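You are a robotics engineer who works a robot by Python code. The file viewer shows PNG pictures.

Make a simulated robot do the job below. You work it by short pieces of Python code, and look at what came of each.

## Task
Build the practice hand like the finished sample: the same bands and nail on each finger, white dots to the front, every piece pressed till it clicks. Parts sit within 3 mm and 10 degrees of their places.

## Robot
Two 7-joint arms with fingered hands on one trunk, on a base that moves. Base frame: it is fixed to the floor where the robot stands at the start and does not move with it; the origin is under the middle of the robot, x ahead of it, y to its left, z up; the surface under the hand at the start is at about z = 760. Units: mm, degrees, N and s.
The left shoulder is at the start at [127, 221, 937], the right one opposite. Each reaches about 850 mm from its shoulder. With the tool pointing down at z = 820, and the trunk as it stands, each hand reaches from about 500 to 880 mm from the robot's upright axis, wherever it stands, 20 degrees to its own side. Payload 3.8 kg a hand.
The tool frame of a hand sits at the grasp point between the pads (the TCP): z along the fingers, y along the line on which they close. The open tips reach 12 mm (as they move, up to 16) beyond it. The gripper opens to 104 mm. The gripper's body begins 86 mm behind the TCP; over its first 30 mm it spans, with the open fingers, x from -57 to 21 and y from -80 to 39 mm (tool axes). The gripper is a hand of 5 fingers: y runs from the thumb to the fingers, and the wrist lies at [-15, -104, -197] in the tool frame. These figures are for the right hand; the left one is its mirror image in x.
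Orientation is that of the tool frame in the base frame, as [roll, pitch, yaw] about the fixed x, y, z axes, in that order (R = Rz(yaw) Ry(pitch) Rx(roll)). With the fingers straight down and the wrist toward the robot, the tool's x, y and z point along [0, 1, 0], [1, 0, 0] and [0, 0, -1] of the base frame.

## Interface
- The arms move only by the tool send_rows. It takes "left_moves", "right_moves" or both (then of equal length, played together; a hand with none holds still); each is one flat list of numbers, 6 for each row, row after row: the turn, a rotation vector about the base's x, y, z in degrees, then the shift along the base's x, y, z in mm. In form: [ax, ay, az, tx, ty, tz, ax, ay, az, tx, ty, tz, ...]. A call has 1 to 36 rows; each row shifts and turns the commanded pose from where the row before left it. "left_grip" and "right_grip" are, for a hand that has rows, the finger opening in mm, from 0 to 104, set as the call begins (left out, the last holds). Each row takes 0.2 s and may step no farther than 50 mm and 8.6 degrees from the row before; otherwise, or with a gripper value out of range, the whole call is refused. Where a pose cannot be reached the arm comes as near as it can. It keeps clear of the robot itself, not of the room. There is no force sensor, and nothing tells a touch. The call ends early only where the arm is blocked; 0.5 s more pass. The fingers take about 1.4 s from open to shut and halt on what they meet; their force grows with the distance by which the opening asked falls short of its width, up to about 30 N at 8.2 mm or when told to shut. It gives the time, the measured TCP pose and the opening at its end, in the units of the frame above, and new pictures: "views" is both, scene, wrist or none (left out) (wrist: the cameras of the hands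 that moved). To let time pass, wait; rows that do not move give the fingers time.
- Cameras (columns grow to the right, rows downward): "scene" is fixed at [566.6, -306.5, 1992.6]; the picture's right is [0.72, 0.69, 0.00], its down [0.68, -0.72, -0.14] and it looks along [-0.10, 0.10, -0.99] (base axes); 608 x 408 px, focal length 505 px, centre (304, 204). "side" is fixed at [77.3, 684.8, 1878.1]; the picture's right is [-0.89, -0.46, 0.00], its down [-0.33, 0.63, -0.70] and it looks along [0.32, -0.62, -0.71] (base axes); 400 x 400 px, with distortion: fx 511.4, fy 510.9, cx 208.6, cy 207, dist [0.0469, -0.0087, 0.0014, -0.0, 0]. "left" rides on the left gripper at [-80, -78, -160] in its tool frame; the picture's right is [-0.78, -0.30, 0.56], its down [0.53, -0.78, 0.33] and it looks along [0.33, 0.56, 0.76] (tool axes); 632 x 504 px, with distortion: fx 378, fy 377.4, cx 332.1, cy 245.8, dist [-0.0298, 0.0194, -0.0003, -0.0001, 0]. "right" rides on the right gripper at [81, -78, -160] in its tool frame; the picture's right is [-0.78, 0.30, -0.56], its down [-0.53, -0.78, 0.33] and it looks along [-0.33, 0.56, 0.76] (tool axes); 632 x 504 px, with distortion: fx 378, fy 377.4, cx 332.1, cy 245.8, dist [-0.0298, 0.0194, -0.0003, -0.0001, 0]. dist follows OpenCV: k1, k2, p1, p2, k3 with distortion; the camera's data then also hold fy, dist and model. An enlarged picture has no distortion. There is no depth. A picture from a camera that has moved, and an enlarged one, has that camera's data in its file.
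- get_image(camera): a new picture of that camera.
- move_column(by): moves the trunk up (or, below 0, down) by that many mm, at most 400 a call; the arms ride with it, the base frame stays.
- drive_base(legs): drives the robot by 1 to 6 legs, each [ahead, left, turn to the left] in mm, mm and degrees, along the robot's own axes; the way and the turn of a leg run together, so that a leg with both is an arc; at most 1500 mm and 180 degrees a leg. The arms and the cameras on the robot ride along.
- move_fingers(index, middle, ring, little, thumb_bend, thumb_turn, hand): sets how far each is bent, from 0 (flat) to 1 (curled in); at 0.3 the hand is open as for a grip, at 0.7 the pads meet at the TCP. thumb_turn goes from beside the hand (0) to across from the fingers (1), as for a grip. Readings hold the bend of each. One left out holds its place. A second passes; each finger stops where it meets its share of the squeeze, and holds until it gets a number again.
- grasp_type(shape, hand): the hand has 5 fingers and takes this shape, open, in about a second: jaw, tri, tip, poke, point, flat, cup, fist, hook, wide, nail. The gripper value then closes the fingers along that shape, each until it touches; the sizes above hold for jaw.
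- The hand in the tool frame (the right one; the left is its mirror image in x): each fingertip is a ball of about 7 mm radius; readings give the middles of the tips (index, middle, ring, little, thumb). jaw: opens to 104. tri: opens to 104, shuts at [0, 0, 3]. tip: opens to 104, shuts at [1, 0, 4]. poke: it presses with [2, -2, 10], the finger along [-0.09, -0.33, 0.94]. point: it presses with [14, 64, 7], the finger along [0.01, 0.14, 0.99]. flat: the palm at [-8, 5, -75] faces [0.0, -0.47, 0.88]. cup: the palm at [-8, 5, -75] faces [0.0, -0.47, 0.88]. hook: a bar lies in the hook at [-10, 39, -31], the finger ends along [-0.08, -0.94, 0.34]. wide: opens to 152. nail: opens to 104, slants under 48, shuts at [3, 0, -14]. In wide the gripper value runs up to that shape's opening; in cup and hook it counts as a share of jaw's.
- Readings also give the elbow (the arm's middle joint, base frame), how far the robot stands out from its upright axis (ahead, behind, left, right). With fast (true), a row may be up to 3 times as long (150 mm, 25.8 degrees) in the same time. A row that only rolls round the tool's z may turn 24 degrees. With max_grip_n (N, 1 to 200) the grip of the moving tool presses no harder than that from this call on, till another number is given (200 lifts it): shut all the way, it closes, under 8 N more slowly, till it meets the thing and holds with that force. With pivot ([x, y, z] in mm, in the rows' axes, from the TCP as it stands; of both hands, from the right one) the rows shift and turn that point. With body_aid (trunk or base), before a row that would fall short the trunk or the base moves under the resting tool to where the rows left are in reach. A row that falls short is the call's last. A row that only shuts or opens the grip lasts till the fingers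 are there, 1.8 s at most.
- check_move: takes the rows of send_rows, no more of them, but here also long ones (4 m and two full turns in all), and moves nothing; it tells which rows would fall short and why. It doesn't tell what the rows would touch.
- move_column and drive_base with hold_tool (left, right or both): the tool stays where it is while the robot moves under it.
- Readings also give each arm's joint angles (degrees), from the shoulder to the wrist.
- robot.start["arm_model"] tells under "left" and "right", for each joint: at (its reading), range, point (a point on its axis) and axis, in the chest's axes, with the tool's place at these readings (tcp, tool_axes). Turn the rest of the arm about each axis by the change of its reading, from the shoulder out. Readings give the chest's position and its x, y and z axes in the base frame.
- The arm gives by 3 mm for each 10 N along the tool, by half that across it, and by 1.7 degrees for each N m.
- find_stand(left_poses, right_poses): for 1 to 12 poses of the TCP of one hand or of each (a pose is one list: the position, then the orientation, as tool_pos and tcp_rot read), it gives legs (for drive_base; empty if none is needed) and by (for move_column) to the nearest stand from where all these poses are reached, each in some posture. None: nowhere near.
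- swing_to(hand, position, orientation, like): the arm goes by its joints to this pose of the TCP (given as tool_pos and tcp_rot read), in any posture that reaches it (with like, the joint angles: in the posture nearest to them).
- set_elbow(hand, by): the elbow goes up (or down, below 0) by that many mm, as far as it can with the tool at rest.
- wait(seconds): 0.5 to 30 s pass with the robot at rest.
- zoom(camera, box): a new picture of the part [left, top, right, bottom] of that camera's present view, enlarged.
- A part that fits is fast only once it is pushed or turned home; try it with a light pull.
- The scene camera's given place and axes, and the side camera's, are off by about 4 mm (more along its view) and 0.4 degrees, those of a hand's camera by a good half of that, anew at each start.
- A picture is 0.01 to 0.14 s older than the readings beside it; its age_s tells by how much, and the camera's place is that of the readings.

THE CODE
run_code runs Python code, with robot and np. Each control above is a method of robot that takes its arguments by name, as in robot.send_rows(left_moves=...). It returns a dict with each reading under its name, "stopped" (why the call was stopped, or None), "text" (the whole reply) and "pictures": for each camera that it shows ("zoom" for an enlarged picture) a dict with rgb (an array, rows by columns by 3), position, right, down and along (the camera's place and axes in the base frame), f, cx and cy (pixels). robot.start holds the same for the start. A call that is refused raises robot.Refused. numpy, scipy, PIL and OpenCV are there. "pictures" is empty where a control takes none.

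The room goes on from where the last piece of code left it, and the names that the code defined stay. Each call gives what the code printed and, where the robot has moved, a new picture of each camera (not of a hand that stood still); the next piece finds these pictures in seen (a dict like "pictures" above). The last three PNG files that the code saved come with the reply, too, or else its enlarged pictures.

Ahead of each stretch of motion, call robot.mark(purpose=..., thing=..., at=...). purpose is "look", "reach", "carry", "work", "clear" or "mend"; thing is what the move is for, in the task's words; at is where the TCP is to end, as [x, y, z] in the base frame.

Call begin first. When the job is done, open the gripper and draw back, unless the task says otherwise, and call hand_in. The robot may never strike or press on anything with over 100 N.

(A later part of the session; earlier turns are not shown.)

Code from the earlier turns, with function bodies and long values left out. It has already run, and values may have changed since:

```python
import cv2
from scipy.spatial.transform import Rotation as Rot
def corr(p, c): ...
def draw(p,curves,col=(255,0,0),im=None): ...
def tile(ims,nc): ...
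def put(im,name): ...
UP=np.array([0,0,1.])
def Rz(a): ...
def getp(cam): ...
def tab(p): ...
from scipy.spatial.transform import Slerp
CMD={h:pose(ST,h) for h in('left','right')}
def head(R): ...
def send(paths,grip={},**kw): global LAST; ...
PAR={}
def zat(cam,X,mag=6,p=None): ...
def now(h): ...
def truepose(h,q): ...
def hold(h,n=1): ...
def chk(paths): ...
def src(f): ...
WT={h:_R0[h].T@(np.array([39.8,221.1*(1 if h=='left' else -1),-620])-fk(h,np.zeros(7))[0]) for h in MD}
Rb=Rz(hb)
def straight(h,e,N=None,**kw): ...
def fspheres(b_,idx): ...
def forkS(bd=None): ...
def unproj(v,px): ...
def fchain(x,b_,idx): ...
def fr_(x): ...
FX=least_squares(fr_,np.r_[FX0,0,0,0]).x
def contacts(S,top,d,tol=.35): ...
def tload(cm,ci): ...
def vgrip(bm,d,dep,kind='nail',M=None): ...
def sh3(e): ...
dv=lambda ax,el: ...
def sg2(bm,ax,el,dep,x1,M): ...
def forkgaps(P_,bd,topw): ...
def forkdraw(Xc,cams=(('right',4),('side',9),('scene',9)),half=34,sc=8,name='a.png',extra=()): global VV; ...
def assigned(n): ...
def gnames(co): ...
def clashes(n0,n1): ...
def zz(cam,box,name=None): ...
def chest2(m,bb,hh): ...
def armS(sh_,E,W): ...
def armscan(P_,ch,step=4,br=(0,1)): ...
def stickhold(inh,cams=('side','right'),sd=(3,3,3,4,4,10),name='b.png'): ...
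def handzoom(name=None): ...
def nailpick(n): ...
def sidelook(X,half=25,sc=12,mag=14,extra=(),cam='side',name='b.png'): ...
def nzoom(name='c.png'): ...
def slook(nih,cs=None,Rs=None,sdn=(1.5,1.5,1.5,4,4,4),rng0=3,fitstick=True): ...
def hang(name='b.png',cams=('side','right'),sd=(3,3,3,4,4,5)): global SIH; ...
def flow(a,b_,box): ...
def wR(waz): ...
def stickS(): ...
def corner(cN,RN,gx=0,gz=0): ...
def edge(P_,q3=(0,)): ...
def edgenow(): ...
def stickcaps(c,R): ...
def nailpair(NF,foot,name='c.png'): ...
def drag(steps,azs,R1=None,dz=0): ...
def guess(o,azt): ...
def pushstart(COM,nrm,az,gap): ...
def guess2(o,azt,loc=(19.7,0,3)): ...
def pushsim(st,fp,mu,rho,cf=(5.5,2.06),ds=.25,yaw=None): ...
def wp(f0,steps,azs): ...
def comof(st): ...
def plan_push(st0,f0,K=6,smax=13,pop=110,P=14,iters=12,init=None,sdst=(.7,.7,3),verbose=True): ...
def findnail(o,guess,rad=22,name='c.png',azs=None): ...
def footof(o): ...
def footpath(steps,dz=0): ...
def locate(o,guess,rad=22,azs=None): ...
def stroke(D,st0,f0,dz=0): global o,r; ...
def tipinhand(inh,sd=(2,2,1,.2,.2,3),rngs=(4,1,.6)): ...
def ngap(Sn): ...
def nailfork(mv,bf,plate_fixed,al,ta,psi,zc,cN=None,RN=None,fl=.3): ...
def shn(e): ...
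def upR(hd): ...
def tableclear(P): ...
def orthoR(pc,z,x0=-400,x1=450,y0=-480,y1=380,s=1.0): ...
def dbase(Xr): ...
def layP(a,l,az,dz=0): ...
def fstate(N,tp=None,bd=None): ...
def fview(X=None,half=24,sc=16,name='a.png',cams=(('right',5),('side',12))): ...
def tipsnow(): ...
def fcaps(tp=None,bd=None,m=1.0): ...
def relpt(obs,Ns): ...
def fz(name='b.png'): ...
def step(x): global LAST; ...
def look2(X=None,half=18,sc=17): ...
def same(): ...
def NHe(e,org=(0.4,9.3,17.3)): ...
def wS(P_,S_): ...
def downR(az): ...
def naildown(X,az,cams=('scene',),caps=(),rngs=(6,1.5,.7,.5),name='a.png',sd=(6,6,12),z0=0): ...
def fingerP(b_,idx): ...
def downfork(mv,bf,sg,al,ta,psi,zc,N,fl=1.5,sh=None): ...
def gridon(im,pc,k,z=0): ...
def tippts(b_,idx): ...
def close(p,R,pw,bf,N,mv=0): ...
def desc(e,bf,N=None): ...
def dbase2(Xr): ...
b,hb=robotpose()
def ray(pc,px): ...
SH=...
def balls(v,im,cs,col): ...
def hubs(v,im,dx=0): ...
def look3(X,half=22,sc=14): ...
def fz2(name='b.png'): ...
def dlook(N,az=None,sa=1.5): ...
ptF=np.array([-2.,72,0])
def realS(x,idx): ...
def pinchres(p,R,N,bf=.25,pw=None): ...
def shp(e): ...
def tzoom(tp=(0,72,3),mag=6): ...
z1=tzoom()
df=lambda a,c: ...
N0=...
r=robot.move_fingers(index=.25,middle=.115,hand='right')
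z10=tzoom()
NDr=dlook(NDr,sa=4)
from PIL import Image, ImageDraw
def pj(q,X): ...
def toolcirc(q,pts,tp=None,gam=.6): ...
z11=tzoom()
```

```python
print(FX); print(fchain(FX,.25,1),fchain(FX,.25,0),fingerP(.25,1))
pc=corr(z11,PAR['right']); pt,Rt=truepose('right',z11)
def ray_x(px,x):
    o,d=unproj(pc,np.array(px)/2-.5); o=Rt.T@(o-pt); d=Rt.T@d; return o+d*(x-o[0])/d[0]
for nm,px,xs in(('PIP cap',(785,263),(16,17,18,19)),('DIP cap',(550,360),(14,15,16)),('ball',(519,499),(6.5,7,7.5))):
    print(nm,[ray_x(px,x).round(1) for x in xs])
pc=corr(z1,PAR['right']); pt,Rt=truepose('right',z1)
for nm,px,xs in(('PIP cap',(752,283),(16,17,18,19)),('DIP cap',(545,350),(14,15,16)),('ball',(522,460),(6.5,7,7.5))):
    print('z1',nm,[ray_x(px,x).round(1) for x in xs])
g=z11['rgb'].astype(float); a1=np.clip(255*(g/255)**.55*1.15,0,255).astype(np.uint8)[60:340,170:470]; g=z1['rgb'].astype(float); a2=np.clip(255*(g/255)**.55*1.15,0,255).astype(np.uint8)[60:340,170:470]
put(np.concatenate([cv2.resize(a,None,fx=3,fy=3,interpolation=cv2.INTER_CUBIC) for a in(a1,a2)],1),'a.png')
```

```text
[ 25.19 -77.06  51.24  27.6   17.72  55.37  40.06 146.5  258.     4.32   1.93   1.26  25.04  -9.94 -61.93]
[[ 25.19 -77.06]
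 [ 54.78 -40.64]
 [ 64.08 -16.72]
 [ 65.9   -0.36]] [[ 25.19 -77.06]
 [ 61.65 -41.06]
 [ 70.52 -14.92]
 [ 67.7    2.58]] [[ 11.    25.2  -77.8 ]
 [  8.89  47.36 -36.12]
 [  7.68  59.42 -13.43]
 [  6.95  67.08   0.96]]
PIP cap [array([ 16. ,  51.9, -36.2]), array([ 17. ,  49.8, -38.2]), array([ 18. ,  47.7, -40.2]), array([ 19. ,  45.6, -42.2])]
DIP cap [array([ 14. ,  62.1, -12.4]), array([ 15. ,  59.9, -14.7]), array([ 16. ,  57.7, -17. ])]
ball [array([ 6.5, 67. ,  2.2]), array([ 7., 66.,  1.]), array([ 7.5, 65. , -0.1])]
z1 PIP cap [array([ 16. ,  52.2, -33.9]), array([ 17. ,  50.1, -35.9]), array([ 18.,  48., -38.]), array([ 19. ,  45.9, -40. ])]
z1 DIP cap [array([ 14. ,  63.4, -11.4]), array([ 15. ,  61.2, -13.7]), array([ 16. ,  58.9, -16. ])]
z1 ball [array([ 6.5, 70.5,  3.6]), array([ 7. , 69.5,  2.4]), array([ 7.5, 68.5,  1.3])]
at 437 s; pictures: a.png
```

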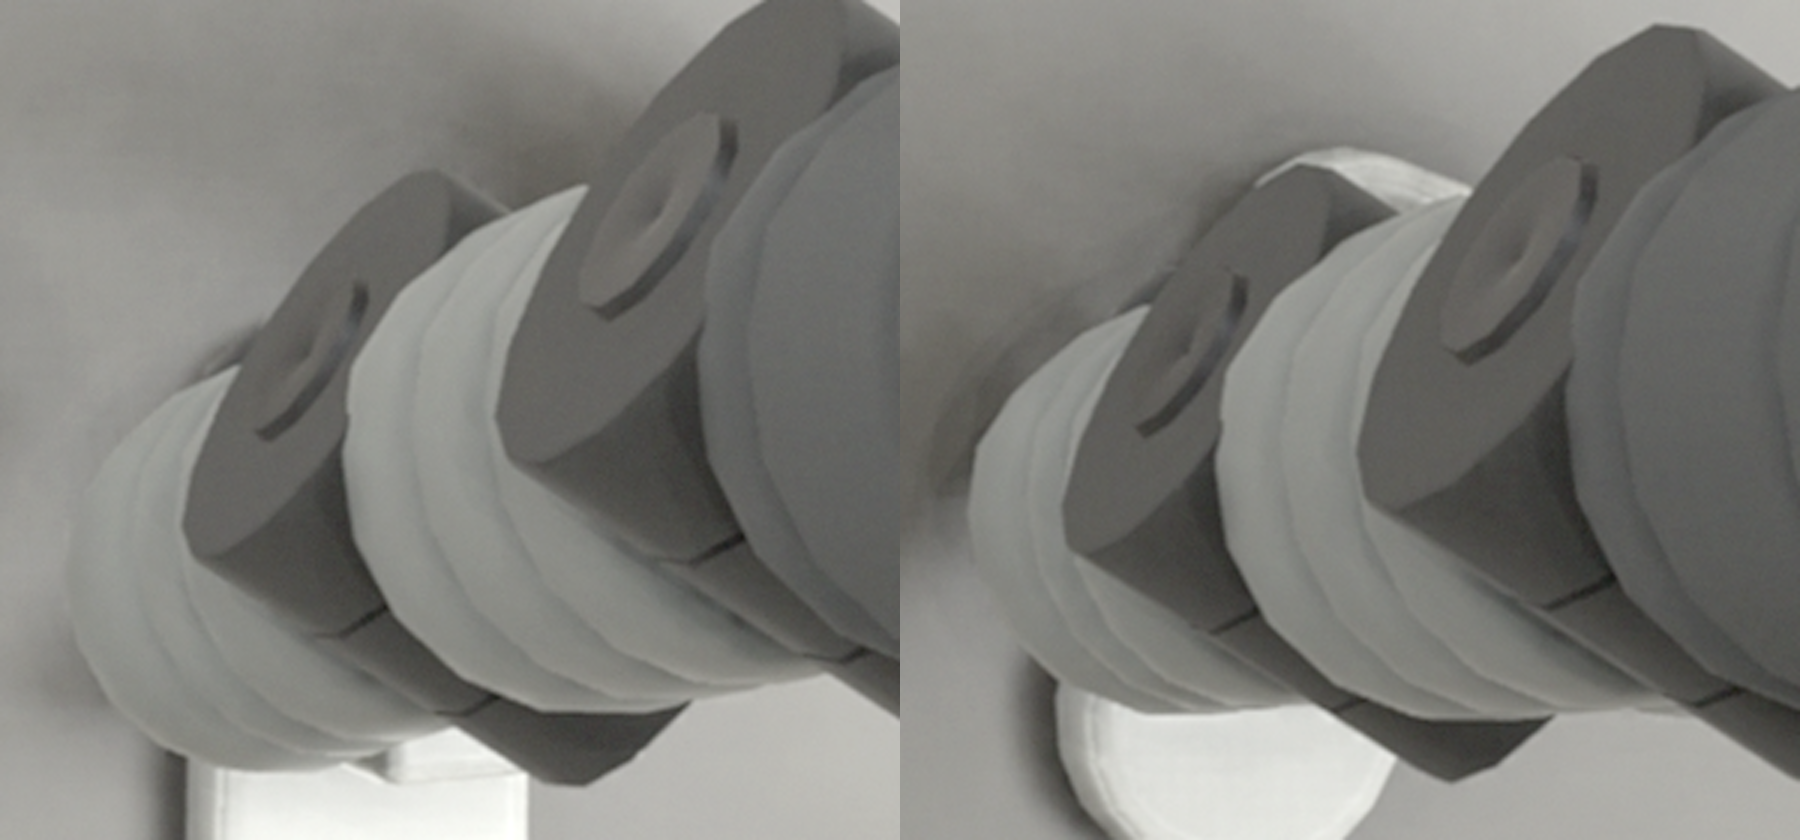

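```python
PI_=np.array([[11,25.2,-77.8],[9,50,-38],[7.7,61.0,-14.2],[7.1,65.8,.8]])
def tipfrom(P):
    o=[[*(P[2]+(P[3]-P[2])*t),7.0,1+t] for t in np.linspace(0,1,18)]; th=np.radians(np.arange(0,360,15))
    for s in(-1,1): o+=[[P[2][0]+s*6.6,P[2][1]+6.9*np.cos(t),P[2][2]+6.9*np.sin(t),.3,12] for t in th]
    u=P[3]-P[2]; u/=np.linalg.norm(u); dn=np.array([0,u[2],-u[1]])
    o+=[[*(P[3]+dn*6.7+u*a+np.array([s,0,0])),.7,20] for a in(-3,-2,-1,0,1,2,3,4,4.5) for s in(-3.7,-2,0,2,3.7)]
    return np.array(o)
def realS(x,idx):
    if idx: return tipfrom(PI_)
    S=tippts(x,0); S[:,:3]+=[-.2,-.3,0]; return S
p,R=now('right'); mid=p+R@ptF; print(tab(mid),head(R))
for dpsi in (0,3,6):
  for tl in (0,-2,2):
    R2=Rot.from_rotvec(NDr[1][:,2]*np.radians(tl)).as_matrix()@Rz(dpsi)@R
    p2=mid-R2@ptF+NDr[1][:,2]*9; e=pinchres(p2,R2,NDr); p2=e['p']+UP*(9.6-e['hs'][1]); e=pinchres(p2,R2,NDr)
    print(dpsi,tl,shp(e),'D %.1f'%np.linalg.norm(e['p']+R2@WT['right']-SH))
```

```text
[-157.03 -277.37   16.33] -12.932826073324492
0 0 g0 -0.1 bc 0.155 cf [-3.7 -5.4  1.2] cm [0.2 5.4 3.1] parts 20.0/2.0 cone 22/22 h 13.8/9.6 balls [ -4.  -13.2   4.1] [ 0.2 12.3  3.1] D 613.6
0 -2 g0 -0.2 bc 0.154 cf [-4.1 -5.4  1.2] cm [0.2 5.4 3. ] parts 20.0/2.0 cone 9/23 h 14.7/9.6 balls [ -4.9 -13.2   4.1] [ 0.2 12.3  3. ] D 610.8
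0 2 g0 0.0 bc 0.156 cf [ 2.1 -5.4  3.1] cm [0.2 5.4 3.2] parts 20.0/2.0 cone 10/10 h 12.9/9.6 balls [ -3.1 -13.3   4.1] [ 0.2 12.3  3.2] D 616.9
3 0 g0 -0.0 bc 0.155 cf [-3.7 -5.4  1.4] cm [0.2 5.4 2.3] parts 20.0/2.0 cone 20/20 h 13.8/9.6 balls [ -4.  -13.1   4.6] [ 0.2 12.4  2.3] D 613.1
3 -2 g0 -0.1 bc 0.154 cf [-4.1 -5.4  1.4] cm [0.2 5.4 2.2] parts 20.0/2.0 cone 5/22 h 14.7/9.6 balls [ -4.9 -13.    4.6] [ 0.2 12.4  2.2] D 610.3
3 2 g0 -0.0 bc 0.155 cf [ 2.1 -5.4  3.3] cm [0.2 5.4 2.3] parts 20.0/2.0 cone 11/11 h 12.9/9.6 balls [ -3.1 -13.2   4.6] [ 0.2 12.4  2.3] D 616.3
6 0 g0 -0.0 bc 0.155 cf [ 1.5 -5.4  3.5] cm [0.2 5.4 1.6] parts 20.0/2.0 cone 12/12 h 13.8/9.6 balls [ -4.  -13.    5.2] [ 0.2 12.4  1.6] D 612.5
6 -2 g0 -0.1 bc 0.154 cf [-3.4 -5.4  2. ] cm [0.2 5.4 1.4] parts 20.0/2.0 cone 19/19 h 14.7/9.6 balls [ -4.9 -12.9   5.2] [ 0.2 12.4  1.4] D 609.7
6 2 g0 0.0 bc 0.154 cf [ 2.1 -5.4  3.5] cm [-3.7  5.4  0. ] parts 20.0/1.8 cone 32/32 h 12.9/9.6 balls [ -3.1 -13.1   5.2] [ 0.2 12.4  1.4] D 615.7
at 437 s; pictures: none, as the robot has not moved
```

```python
R2=Rot.from_rotvec(NDr[1][:,2]*np.radians(1)).as_matrix()@R
p2=mid-R2@ptF+NDr[1][:,2]*8.7; e=pinchres(p2,R2,NDr); p2=e['p']+UP*(9.7-e['hs'][1]); e=pinchres(p2,R2,NDr); print(shp(e))
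pg=e['p']-NDr[1][:,1]*0.6
off=p-CMD['right'][0]; Rc2=R2@R.T@CMD['right'][1]; yN=NDr[1][:,1]
s=CMD['right'][0]; en=pg-off
path=[(s+(en-s)*t-yN*k,Slerp([0,1],Rot.from_matrix([CMD['right'][1],Rc2]))(t).as_matrix()) for t,k in((.3,1.6),(.7,1.8),(1,1.2),(1,0))]
for p_,R_ in path:
    Rr=R_@CMD['right'][1].T@R; toN=lambda S:np.c_[(S[:,:3]@Rr.T+p_+off-NDr[0])@NDr[1],S[:,3:]]
    print(tab(p_),round(ngap(toN(realS(.25,1)))[0],1),round(ngap(toN(realS(.115,0)))[0],1),'hm',(p_+off+Rr@realS(.115,0)[17,:3])[2].round(1))
if chk({'right':path}):
    robot.mark(purpose='mend',thing='white nail',at=[float(x) for x in pg])
    r=send({'right':path},max_grip_n=7); print(r['right_bend'],r['right_fingertips'][:2])
    N1=dlook(NDr,sa=3); print(shp(pinchres(*now('right'),N1))); print(shp(pinchres(*now('right'),NDr)))
    z12=tzoom(); put(tile([z11['rgb'],z12['rgb'],df(z11,z12)],3),'a.png')
```

```text
g0 -0.0 bc 0.155 cf [-3.5 -5.4  0.9] cm [0.1 5.4 2.8] parts 20.0/2.0 cone 20/20 h 13.5/9.7 balls [ -3.7 -13.3   3.8] [ 0.1 12.4  2.8]
[-219.6  -260.81   56.71] 2.2 6.3 hm 12.0
[-223.26 -261.55   54.81] 1.8 4.3 hm 10.6
[-225.6  -262.73   53.38] 1.8 3.2 hm 9.5
[-224.95 -263.74   53.38] 0.6 4.4 hm 9.5
right t 438.1 tab [-223.8  -263.52   51.  ] head -13.3 err [ 1.15  0.22 -2.38] rot [0.33 0.04 0.12] open 29.9 q [ 18.  10.  14.  30.  32. -34. 106.] chest z 889.0
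[0.27, 0.11, 0.95, 0.95, 0.85, 1.0] [[5.6, 61.9, 2.0], [-11.0, 90.0, -6.9]]
('right',) nail [-160.72 -280.82    9.8 ] top end az (table) -148.5
index [ -3.6 -15.9   4.1] middle [ 0.7 15.1 -3.5] [[5.6, 61.9, 2.0], [-11.0, 90.0, -6.9]]
g0 1.8 bc 0.156 cf [-3.8 -5.4  0.7] cm [-0.2  5.4  2.4] parts 20.0/2.0 cone 20/20 h 13.8/10.0 balls [ -4.  -13.2   3.7] [-0.2 12.3  2.4]
g0 1.7 bc 0.155 cf [-3.8 -5.4  2.3] cm [-0.2  5.4  3.8] parts 20.0/2.0 cone 20/19 h 13.8/10.0 balls [ -4.  -13.3   5.1] [-0.2 12.4  4.1]
at 438 s; pictures: scene, right, side, c.png, a.png
```

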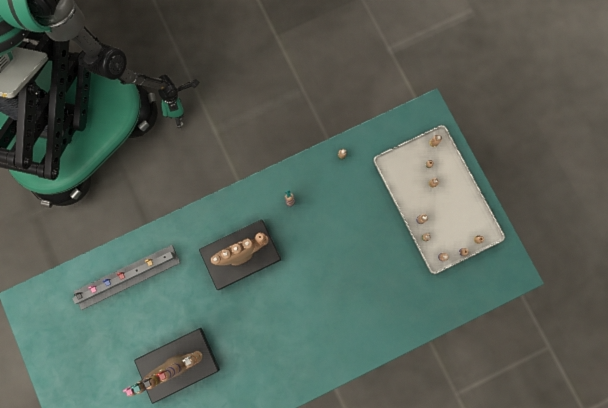

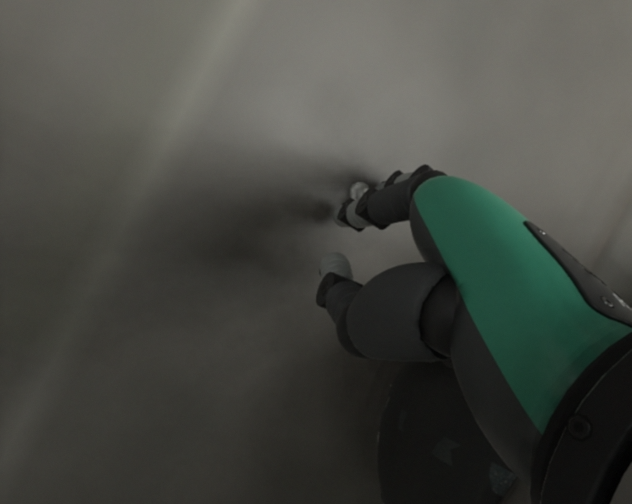

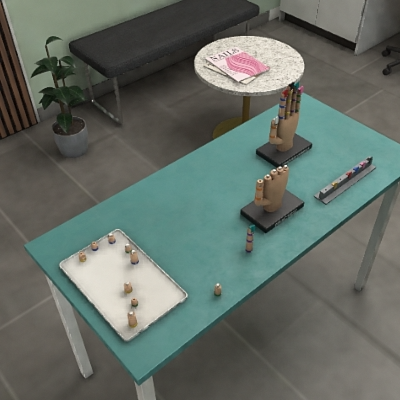

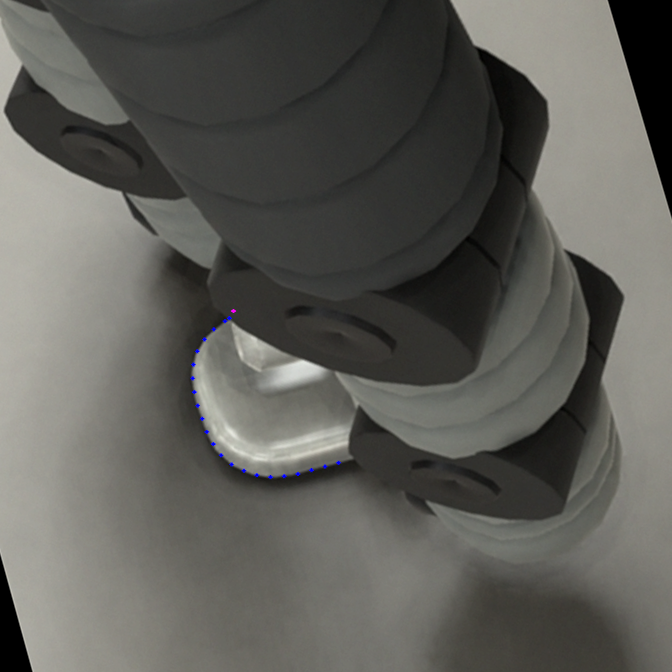

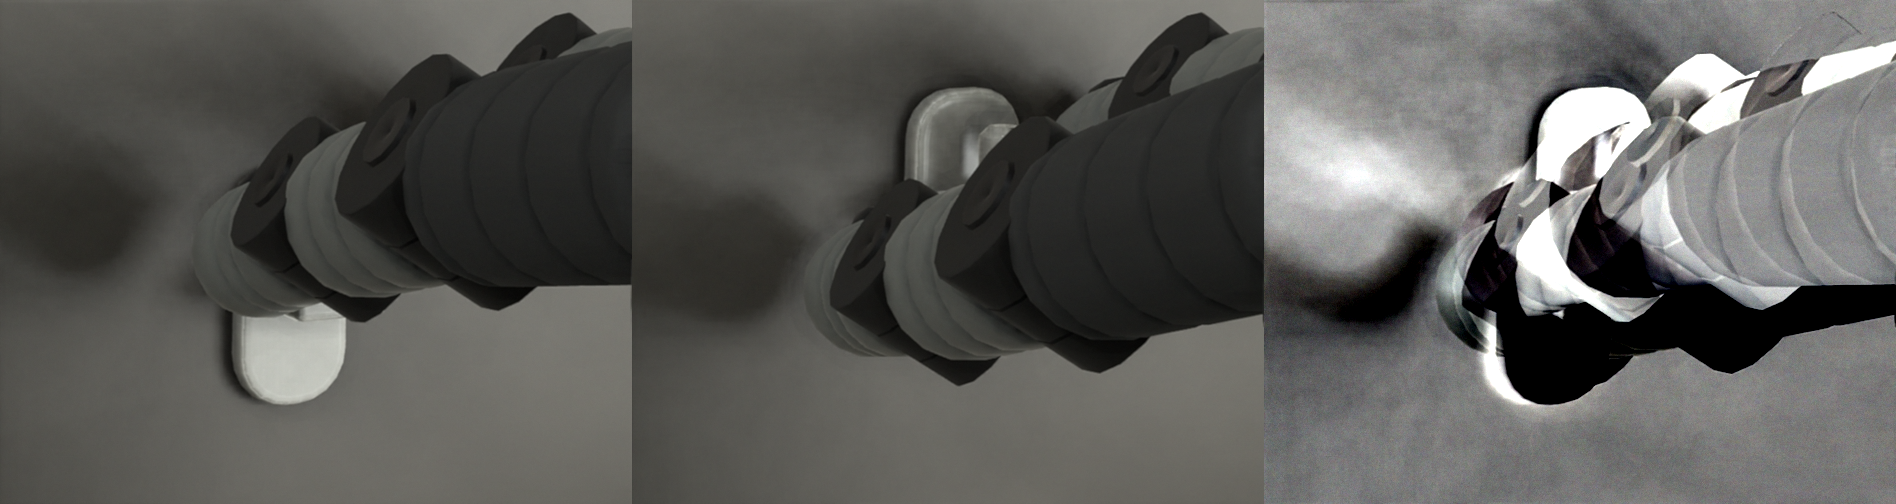

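```python
r=robot.wait(seconds=.8); LAST=r; print(r['clock'],r['right_bend'],r['right_fingertips'][:2])
z13=tzoom(); pc=corr(z13,PAR['right']); pt,Rt=truepose('right',z13)
put(tile([z13['rgb'],df(z12,z13)],2),'b.png')
P_=fingerP(.275,1); P2_=fingerP(.29,1); print(P_,P2_)
put(toolcirc(z13,[(P_[3],7,'red'),(P2_[3],7,'cyan'),(P_[2]+[7.5,0,0],1,'red'),(P_[1]+[8.7,0,0],1,'red'),(P2_[2]+[7.5,0,0],1,'cyan'),(P2_[1]+[8.7,0,0],1,'cyan'),(fingerP(.113,0)[3],7,'lime'),(fingerP(.113,0)[2]+[7.5,0,0],1,'lime')]),'a.png')
```

```text
438.9 [0.29, 0.11, 0.95, 0.95, 0.85, 1.0] [[6.3, 59.1, 3.6], [-11.0, 90.0, -6.9]]
[[ 11.    25.2  -77.8 ]
 [  8.65  45.37 -35.13]
 [  7.29  56.35 -11.89]
 [  6.47  63.32   2.84]] [[ 11.    25.2  -77.8 ]
 [  8.5   44.16 -34.57]
 [  7.06  54.48 -11.04]
 [  6.19  61.03   3.89]]
at 439 s; pictures: scene, side, b.png, a.png
```

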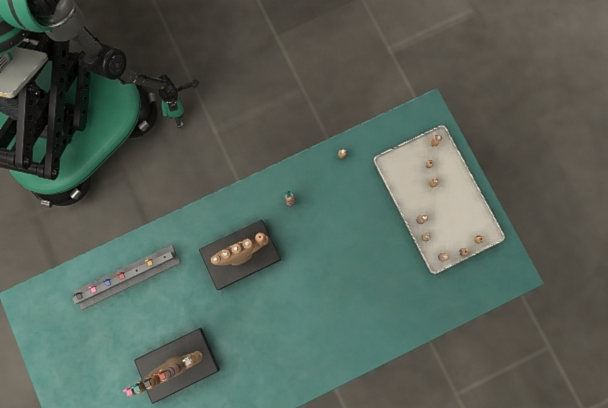

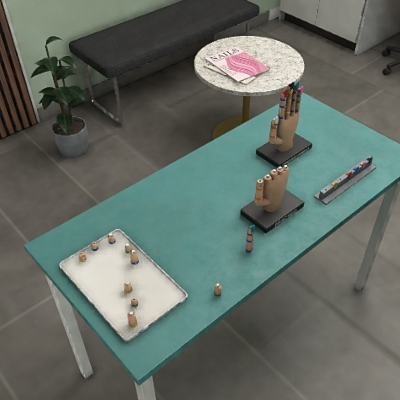

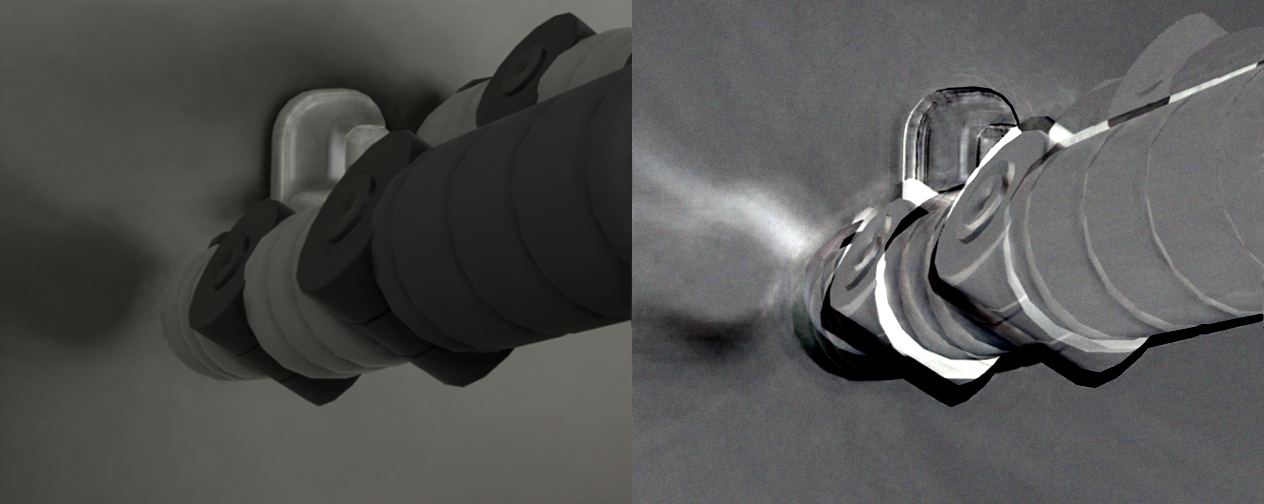

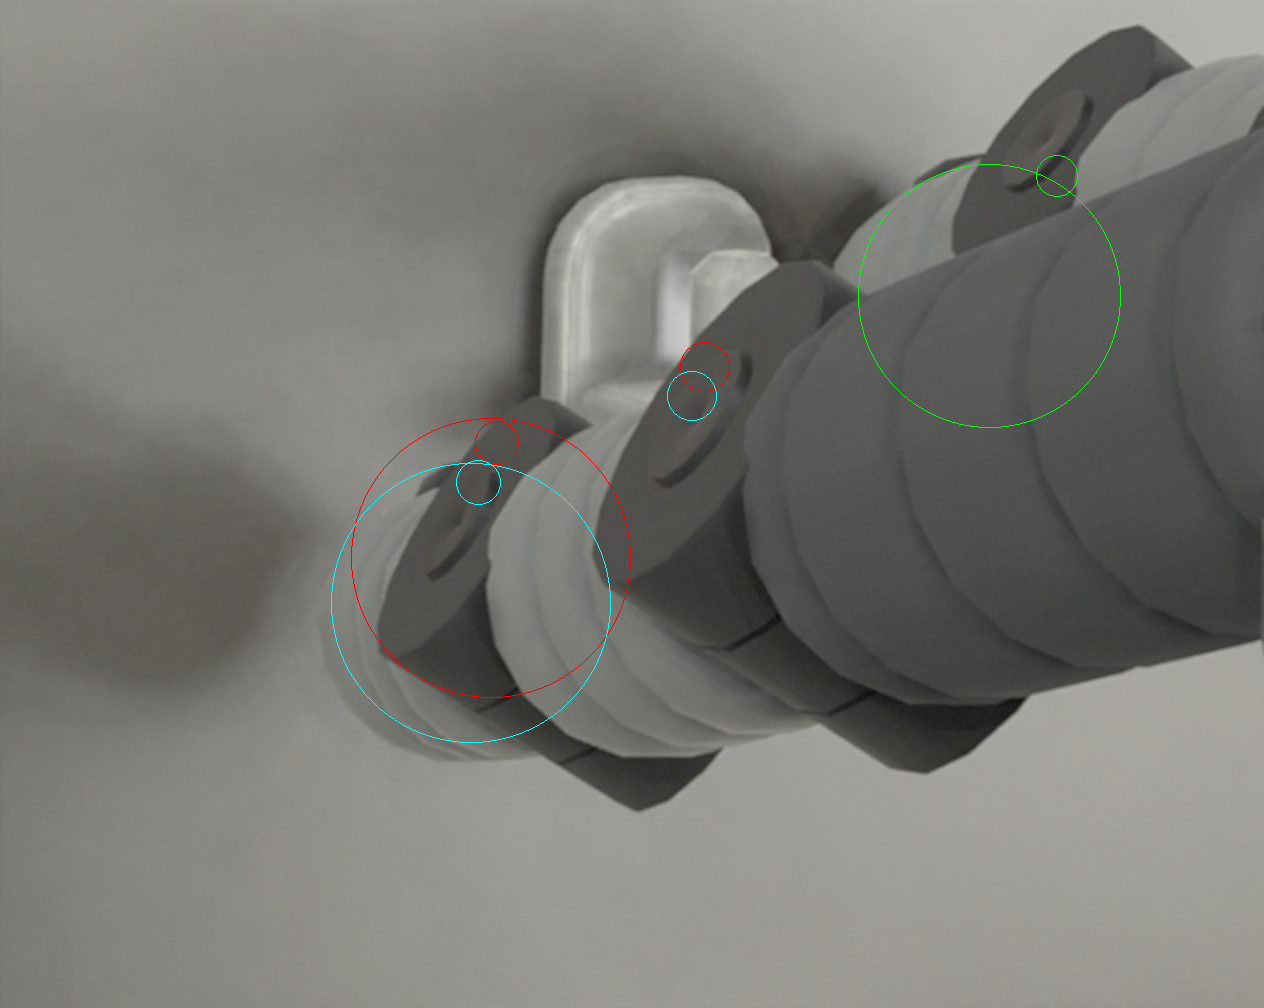

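```python
r=send({'right':hold('right',3)},max_grip_n=30); print(r['clock'],r['right_bend'],r['right_fingertips'][:2])
z14=tzoom()
r=robot.wait(seconds=1); LAST=r; print(r['clock'],r['right_bend'],r['right_fingertips'][:2])
z15=tzoom()
put(tile([z14['rgb'],z15['rgb'],df(z14,z15),z11['rgb'],df(z11,z15),df(z13,z15)],3),'a.png')
```

```text
right t 439.6 tab [-223.71 -263.48   51.  ] head -13.3 err [ 1.25  0.26 -2.38] rot [0.33 0.04 0.12] open 31.1 q [ 18.  10.  14.  30.  32. -34. 106.] chest z 889.0
439.6 [0.26, 0.11, 0.95, 0.95, 0.85, 1.0] [[7.2, 63.2, 1.9], [-11.0, 90.0, -6.9]]
440.6 [0.26, 0.11, 0.95, 0.95, 0.85, 1.0] [[7.2, 63.2, 1.9], [-11.0, 90.0, -6.9]]
at 441 s; pictures: scene, right, side, a.png
```

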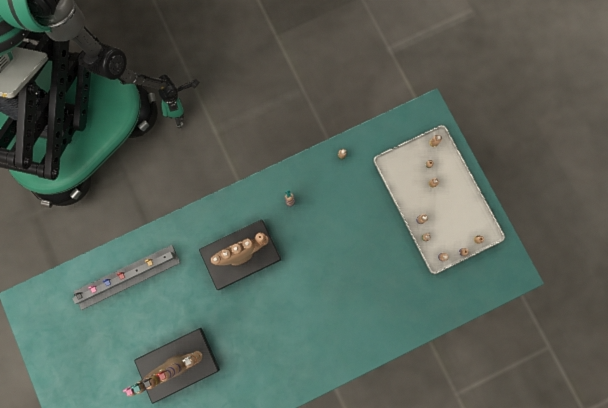

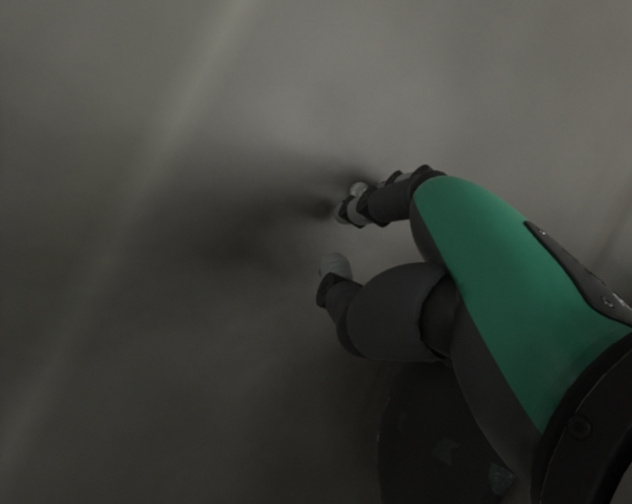

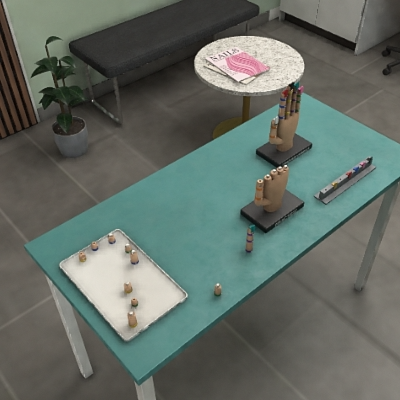

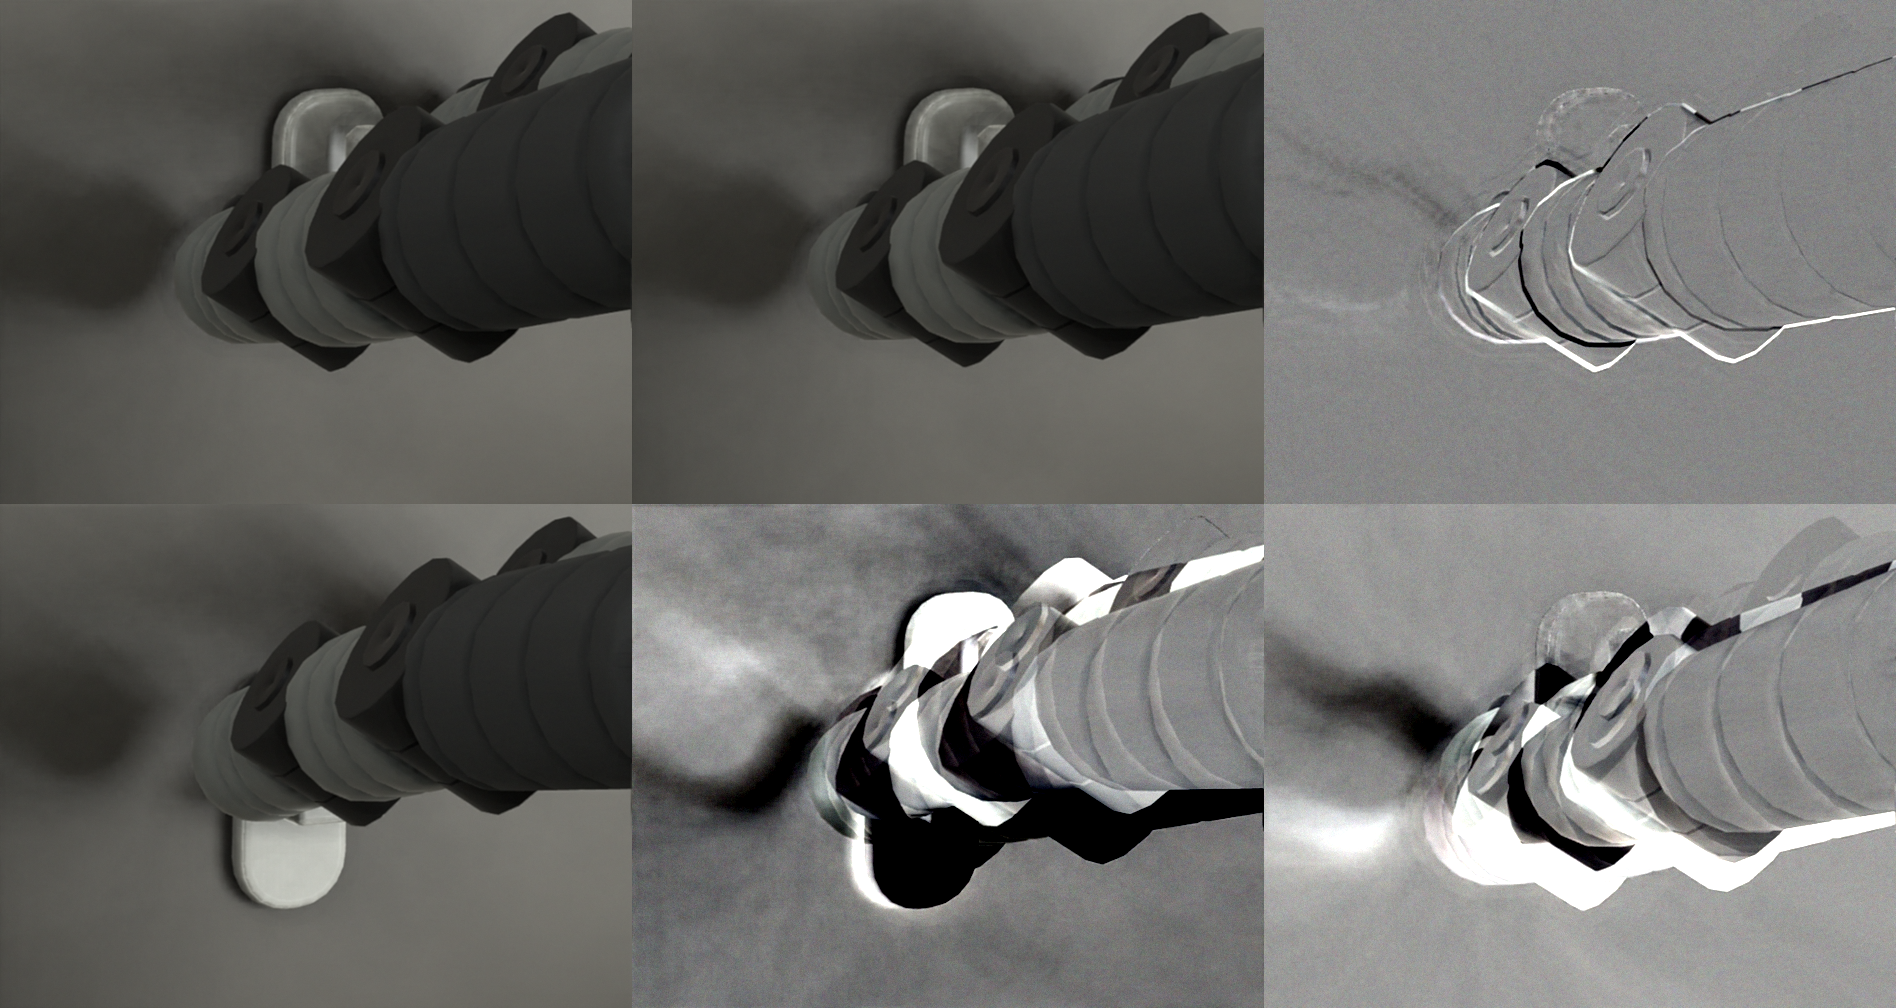

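```python
r=robot.move_fingers(index=.28,hand='right'); LAST=r; print(r['clock'],r['right_bend'],r['right_fingertips'][:2]); print(r['text'][-300:])
z16=tzoom()
r=robot.wait(seconds=.7); LAST=r; print(r['clock'],r['right_bend'],r['right_fingertips'][:2])
z17=tzoom()
put(tile([z16['rgb'],z17['rgb'],df(z16,z17)],3),'a.png')
```

```text
441.5 [0.28, 0.11, 0.95, 0.95, 0.85, 1.0] [[6.6, 60.8, 2.5], [-11.0, 90.0, -6.9]]
.7]
right_elbow: [-309.9, -254.3, 583.6]
trunk travel left (down, up): [0.0, 456.0]
robot x, y, heading: [-491.7, -496.5, 121.0]
stands out: [430.0, 347.0, 379.0, 418.0]
chest position: [-551.5, -394.4, 889.0]
chest axes: [[-0.4418, 0.7358, -0.5132], [-0.8573, -0.5148, 0.0], [-0.2642, 0.44, 0.8582]]
442.2 [0.28, 0.11, 0.95, 0.95, 0.85, 1.0] [[6.6, 60.8, 2.5], [-11.0, 90.0, -6.9]]
at 442 s; pictures: scene, side, a.png
```

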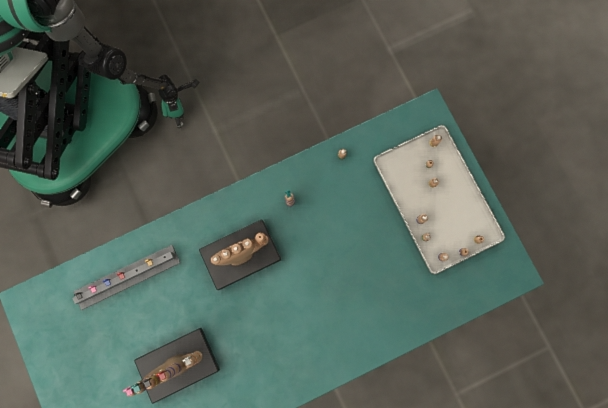

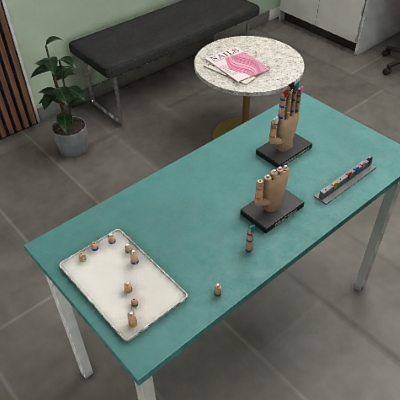

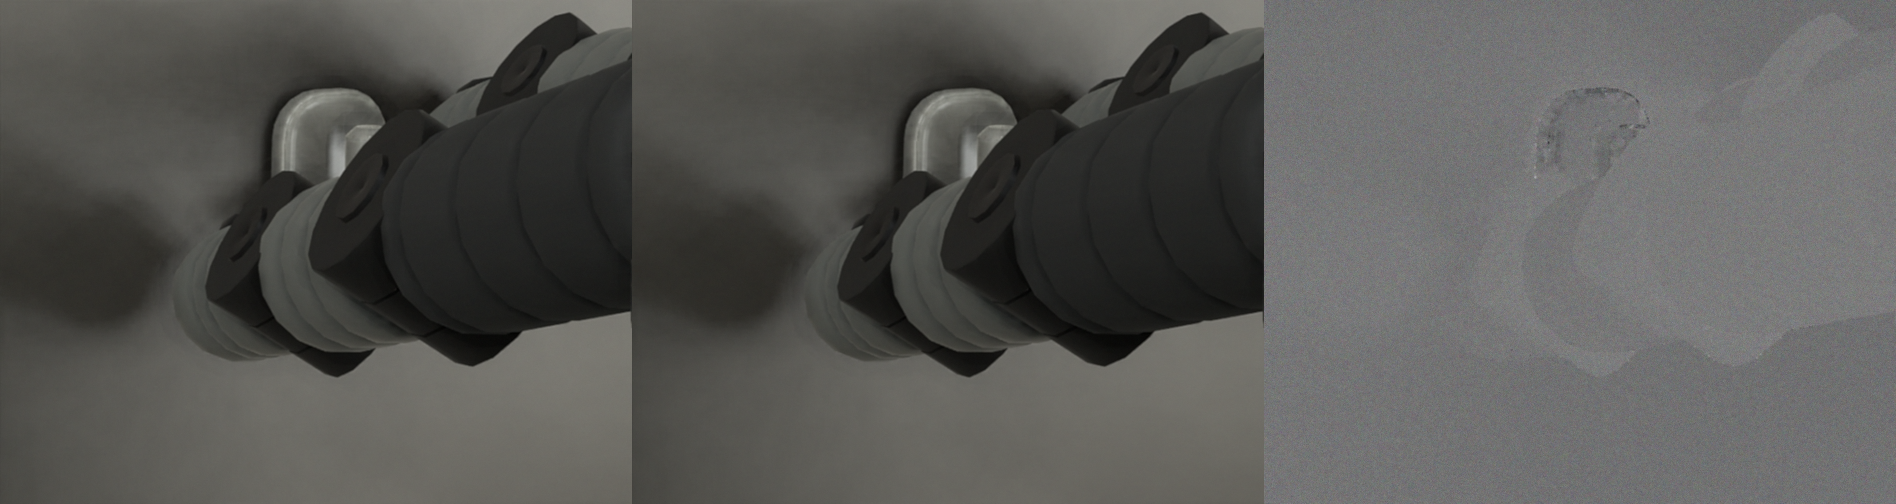

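```python
pc=corr(z17,PAR['right']); pt,Rt=truepose('right',z17)
for nm,px,xs in(('PIP cap',(726,377),(16.5,17,17.5)),('DIP cap',(494,466),(14.3,14.8,15.3)),('ball',(481,585),(6.2,6.6,7.0))):
    print(nm,[ray_x(px,x).round(1) for x in xs])
PI_=np.array([[11,25.2,-77.8],[8.7,46.3,-35.6],[7.3,56.7,-12.1],[6.6,61.9,3.3]])
put(toolcirc(z17,[(PI_[3],6.8,'red'),(PI_[2]+[7.5,0,0],1,'red'),(PI_[1]+[8.3,0,0],1,'red')]+[(s[:3],.3,'yellow') for s in tipfrom(PI_) if s[4]==20 and abs(s[0]-6.6)>3]),'a.png')
print(np.linalg.norm(np.diff(PI_,axis=0),axis=1))
```

```text
PIP cap [array([ 16.5,  45.2, -35.6]), array([ 17. ,  44.2, -36.6]), array([ 17.5,  43.2, -37.6])]
DIP cap [array([ 14.3,  55.5, -11.4]), array([ 14.8,  54.5, -12.6]), array([ 15.3,  53.4, -13.8])]
ball [array([ 6.2, 62. ,  3.4]), array([ 6.6, 61.2,  2.5]), array([ 7. , 60.4,  1.6])]
[47.24 25.74 16.27]
at 442 s; pictures: a.png
```

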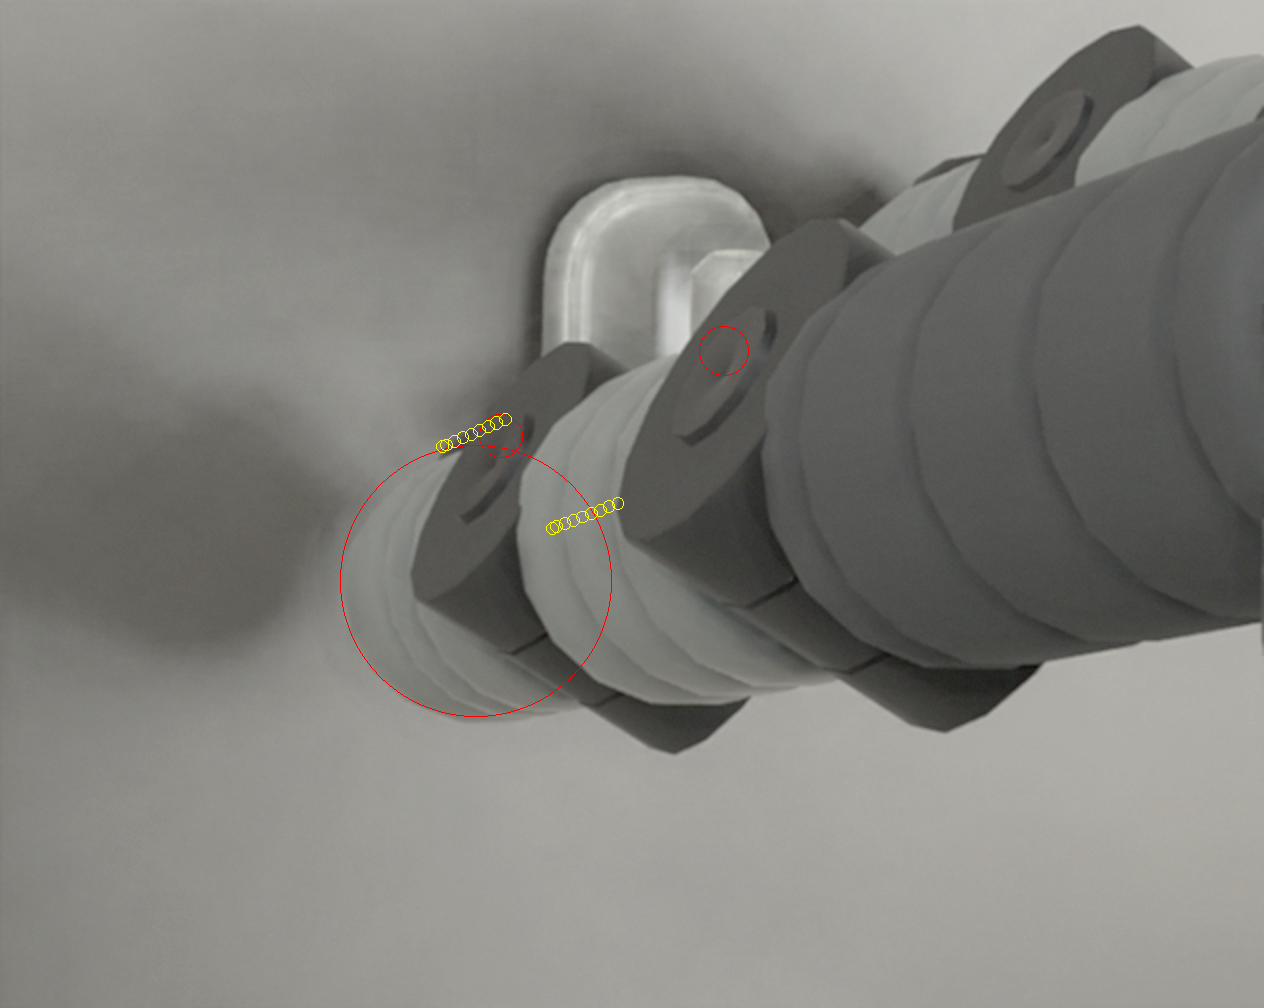

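```python
PI_=np.array([[11,25.2,-77.8],[8.7,45.2,-35.3],[7.3,55.5,-11.5],[6.6,61.7,3.3]])
def fcapsP(m=.4):
    p,R=now('right'); o=[]
    for (a,c_,r0,r1) in((0,1,9.3,8.6),(1,2,8.3,7.8),(2,3,7.4,7.0)):
        for t in np.linspace(0,1,14): o.append((p+R@(PI_[a]+(PI_[c_]-PI_[a])*t),r0+(r1-r0)*t+m))
    o+=[(p+R@PI_[1],11.5),(p+R@PI_[2],9.8)]
    return o+[(p+R@s[:3],s[3]+m) for s in fspheres(LAST['right_bend'][1],0)]
N1=naildown(N1[0],N1[2],cams=('right',),caps=fcapsP(),rngs=(1.5,1.2,.7,.5),sd=(3,3,3),name='c.png')
p,R=now('right'); mid=p+R@np.array([-2,70,2.]); print(shp(pinchres(p,R,N1)))
for dpsi in (0,-3,3):
  for tl in (0,1.5):
    R2=Rot.from_rotvec(N1[1][:,2]*np.radians(tl)).as_matrix()@Rz(dpsi)@R
    p2=mid-R2@np.array([-2,70,2.])+N1[1][:,2]*-3.5; e=pinchres(p2,R2,N1); p2=e['p']+UP*(9.9-e['hs'][1]); e=pinchres(p2,R2,N1)
    S=realS(0,1); S=S[(S[:,4]==20)&(S[:,0]<3.5)]; Sn=(S[:,:3]@R2.T+e['p']-N1[0])@N1[1]
    print(dpsi,tl,shp(e),'D %.1f'%np.linalg.norm(e['p']+R2@WT['right']-SH),'edge',Sn[0].round(1),Sn[-1].round(1),'hm now %.1f'%(e['p']+R2@realS(.113,0)[17,:3])[2])
```

```text
('right',) nail [-160.64 -280.77    9.8 ] top end az (table) -148.6
g0 4.3 bc 0.201 cf [-3.4 -5.4  3.8] cm [-4.1  5.4  3.8] parts 20.0/1.8 cone 4/26 h 14.1/11.3 balls [ -4.3 -11.9   7.7] [-1.5 11.1  8.5]
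0 0 g0 0.0 bc 0.176 cf [ 1.2 -5.4  2.7] cm [-0.1  5.4  1.6] parts 20.0/2.0 cone 9/9 h 13.5/9.9 balls [ -3.7 -13.5   4.2] [-0.1 12.4  1.6] D 615.7 edge [-6.  -6.5  0.5] [ 1.2 -6.1  2.7] hm now 9.3
0 1.5 g0 0.0 bc 0.176 cf [ 1.7 -5.4  2.7] cm [-0.1  5.4  1.6] parts 20.0/2.0 cone 11/11 h 12.8/9.9 balls [ -3.  -13.6   4.2] [-0.1 12.3  1.6] D 618.3 edge [-5.5 -6.7  0.5] [ 1.7 -6.1  2.7] hm now 9.4
-3 0 g0 -0.0 bc 0.177 cf [ 1.3 -5.4  2.4] cm [-0.1  5.4  2.5] parts 20.0/2.0 cone 7/7 h 13.4/9.9 balls [ -3.6 -13.5   3.5] [-0.1 12.3  2.5] D 616.3 edge [-5.9 -6.4  0.3] [ 1.3 -6.1  2.4] hm now 9.2
-3 1.5 g0 0.0 bc 0.176 cf [ 1.7 -5.4  2.4] cm [-0.1  5.4  2.4] parts 20.0/2.0 cone 10/10 h 12.8/9.9 balls [ -3.  -13.6   3.5] [-0.1 12.4  2.4] D 618.8 edge [-5.5 -6.6  0.3] [ 1.7 -6.1  2.4] hm now 9.5
3 0 g0 0.0 bc 0.176 cf [ 1.2 -5.4  2.9] cm [-0.1  5.4  0.9] parts 20.0/2.0 cone 12/12 h 13.5/9.9 balls [ -3.7 -13.4   4.8] [-0.1 12.3  0.9] D 615.2 edge [-6.  -6.6  0.8] [ 1.2 -6.1  2.9] hm now 9.3
3 1.5 g0 -0.0 bc 0.175 cf [ 1.7 -5.4  2.9] cm [-0.1  5.4  0.8] parts 20.0/2.0 cone 14/14 h 12.8/9.9 balls [ -3.  -13.5   4.8] [-0.1 12.4  0.8] D 617.7 edge [-5.5 -6.8  0.8] [ 1.7 -6.1  2.9] hm now 9.5
at 442 s; pictures: c.png
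```

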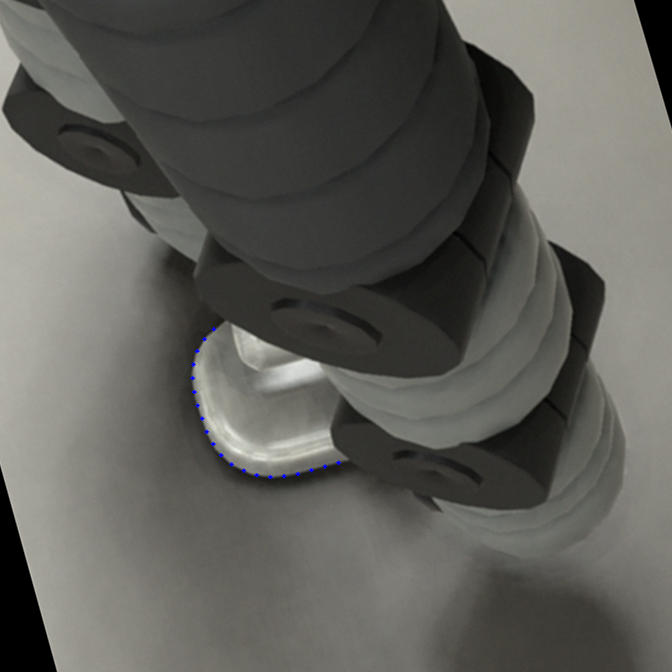

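```python
pm=np.array([-2,70,2.]); R2=Rz(-4)@R
p2=mid-R2@pm+N1[1][:,2]*-3.7; e=pinchres(p2,R2,N1); p2=e['p']+UP*(10.0-e['hs'][1]); e=pinchres(p2,R2,N1); print(shp(e))
pg=e['p']-N1[1][:,1]*0.3; off=p-CMD['right'][0]; endp=(pg-off,R2@R.T@CMD['right'][1])
path=straight('right',endp,N=3)
if chk({'right':path}):
    robot.mark(purpose='mend',thing='white nail',at=[float(x) for x in pg])
    r=send({'right':path+[path[-1]]*2},max_grip_n=7); print(r['right_bend'],r['right_fingertips'][:2])
    N2=naildown(N1[0],N1[2],cams=('right',),caps=fcapsP(),rngs=(1.5,1.2,.7,.5),sd=(3,3,3),name='c.png'); print(shp(pinchres(*now('right'),N2)))
    z18=tzoom(); put(tile([z17['rgb'],z18['rgb'],df(z17,z18)],3),'a.png')
```

```text
g0 -0.0 bc 0.177 cf [ 1.2 -5.4  2.1] cm [-0.2  5.4  2.5] parts 20.0/2.0 cone 7/7 h 13.5/10.0 balls [ -3.7 -13.5   3.1] [-0.2 12.3  2.5]
right t 443.4 tab [-217.26 -262.44   50.2 ] head -17.6 err [ 1.42 -1.4  -2.65] rot [ 0.29 -0.17 -0.15] open 29.7 q [ 18.  10.  16.  29.  34. -34. 106.] chest z 889.0
[0.28, 0.11, 0.95, 0.95, 0.85, 1.0] [[6.6, 60.8, 2.5], [-11.0, 90.0, -6.9]]
('right',) nail [-159.79 -281.65    9.8 ] top end az (table) -149.3
g0 0.2 bc 0.177 cf [ 0.1 -5.4  2.7] cm [-1.3  5.4  2.9] parts 20.0/2.0 cone 7/7 h 14.5/11.1 balls [ -4.7 -13.5   3.7] [-1.3 12.3  2.9]
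at 443 s; pictures: scene, right, side, c.png, a.png
```

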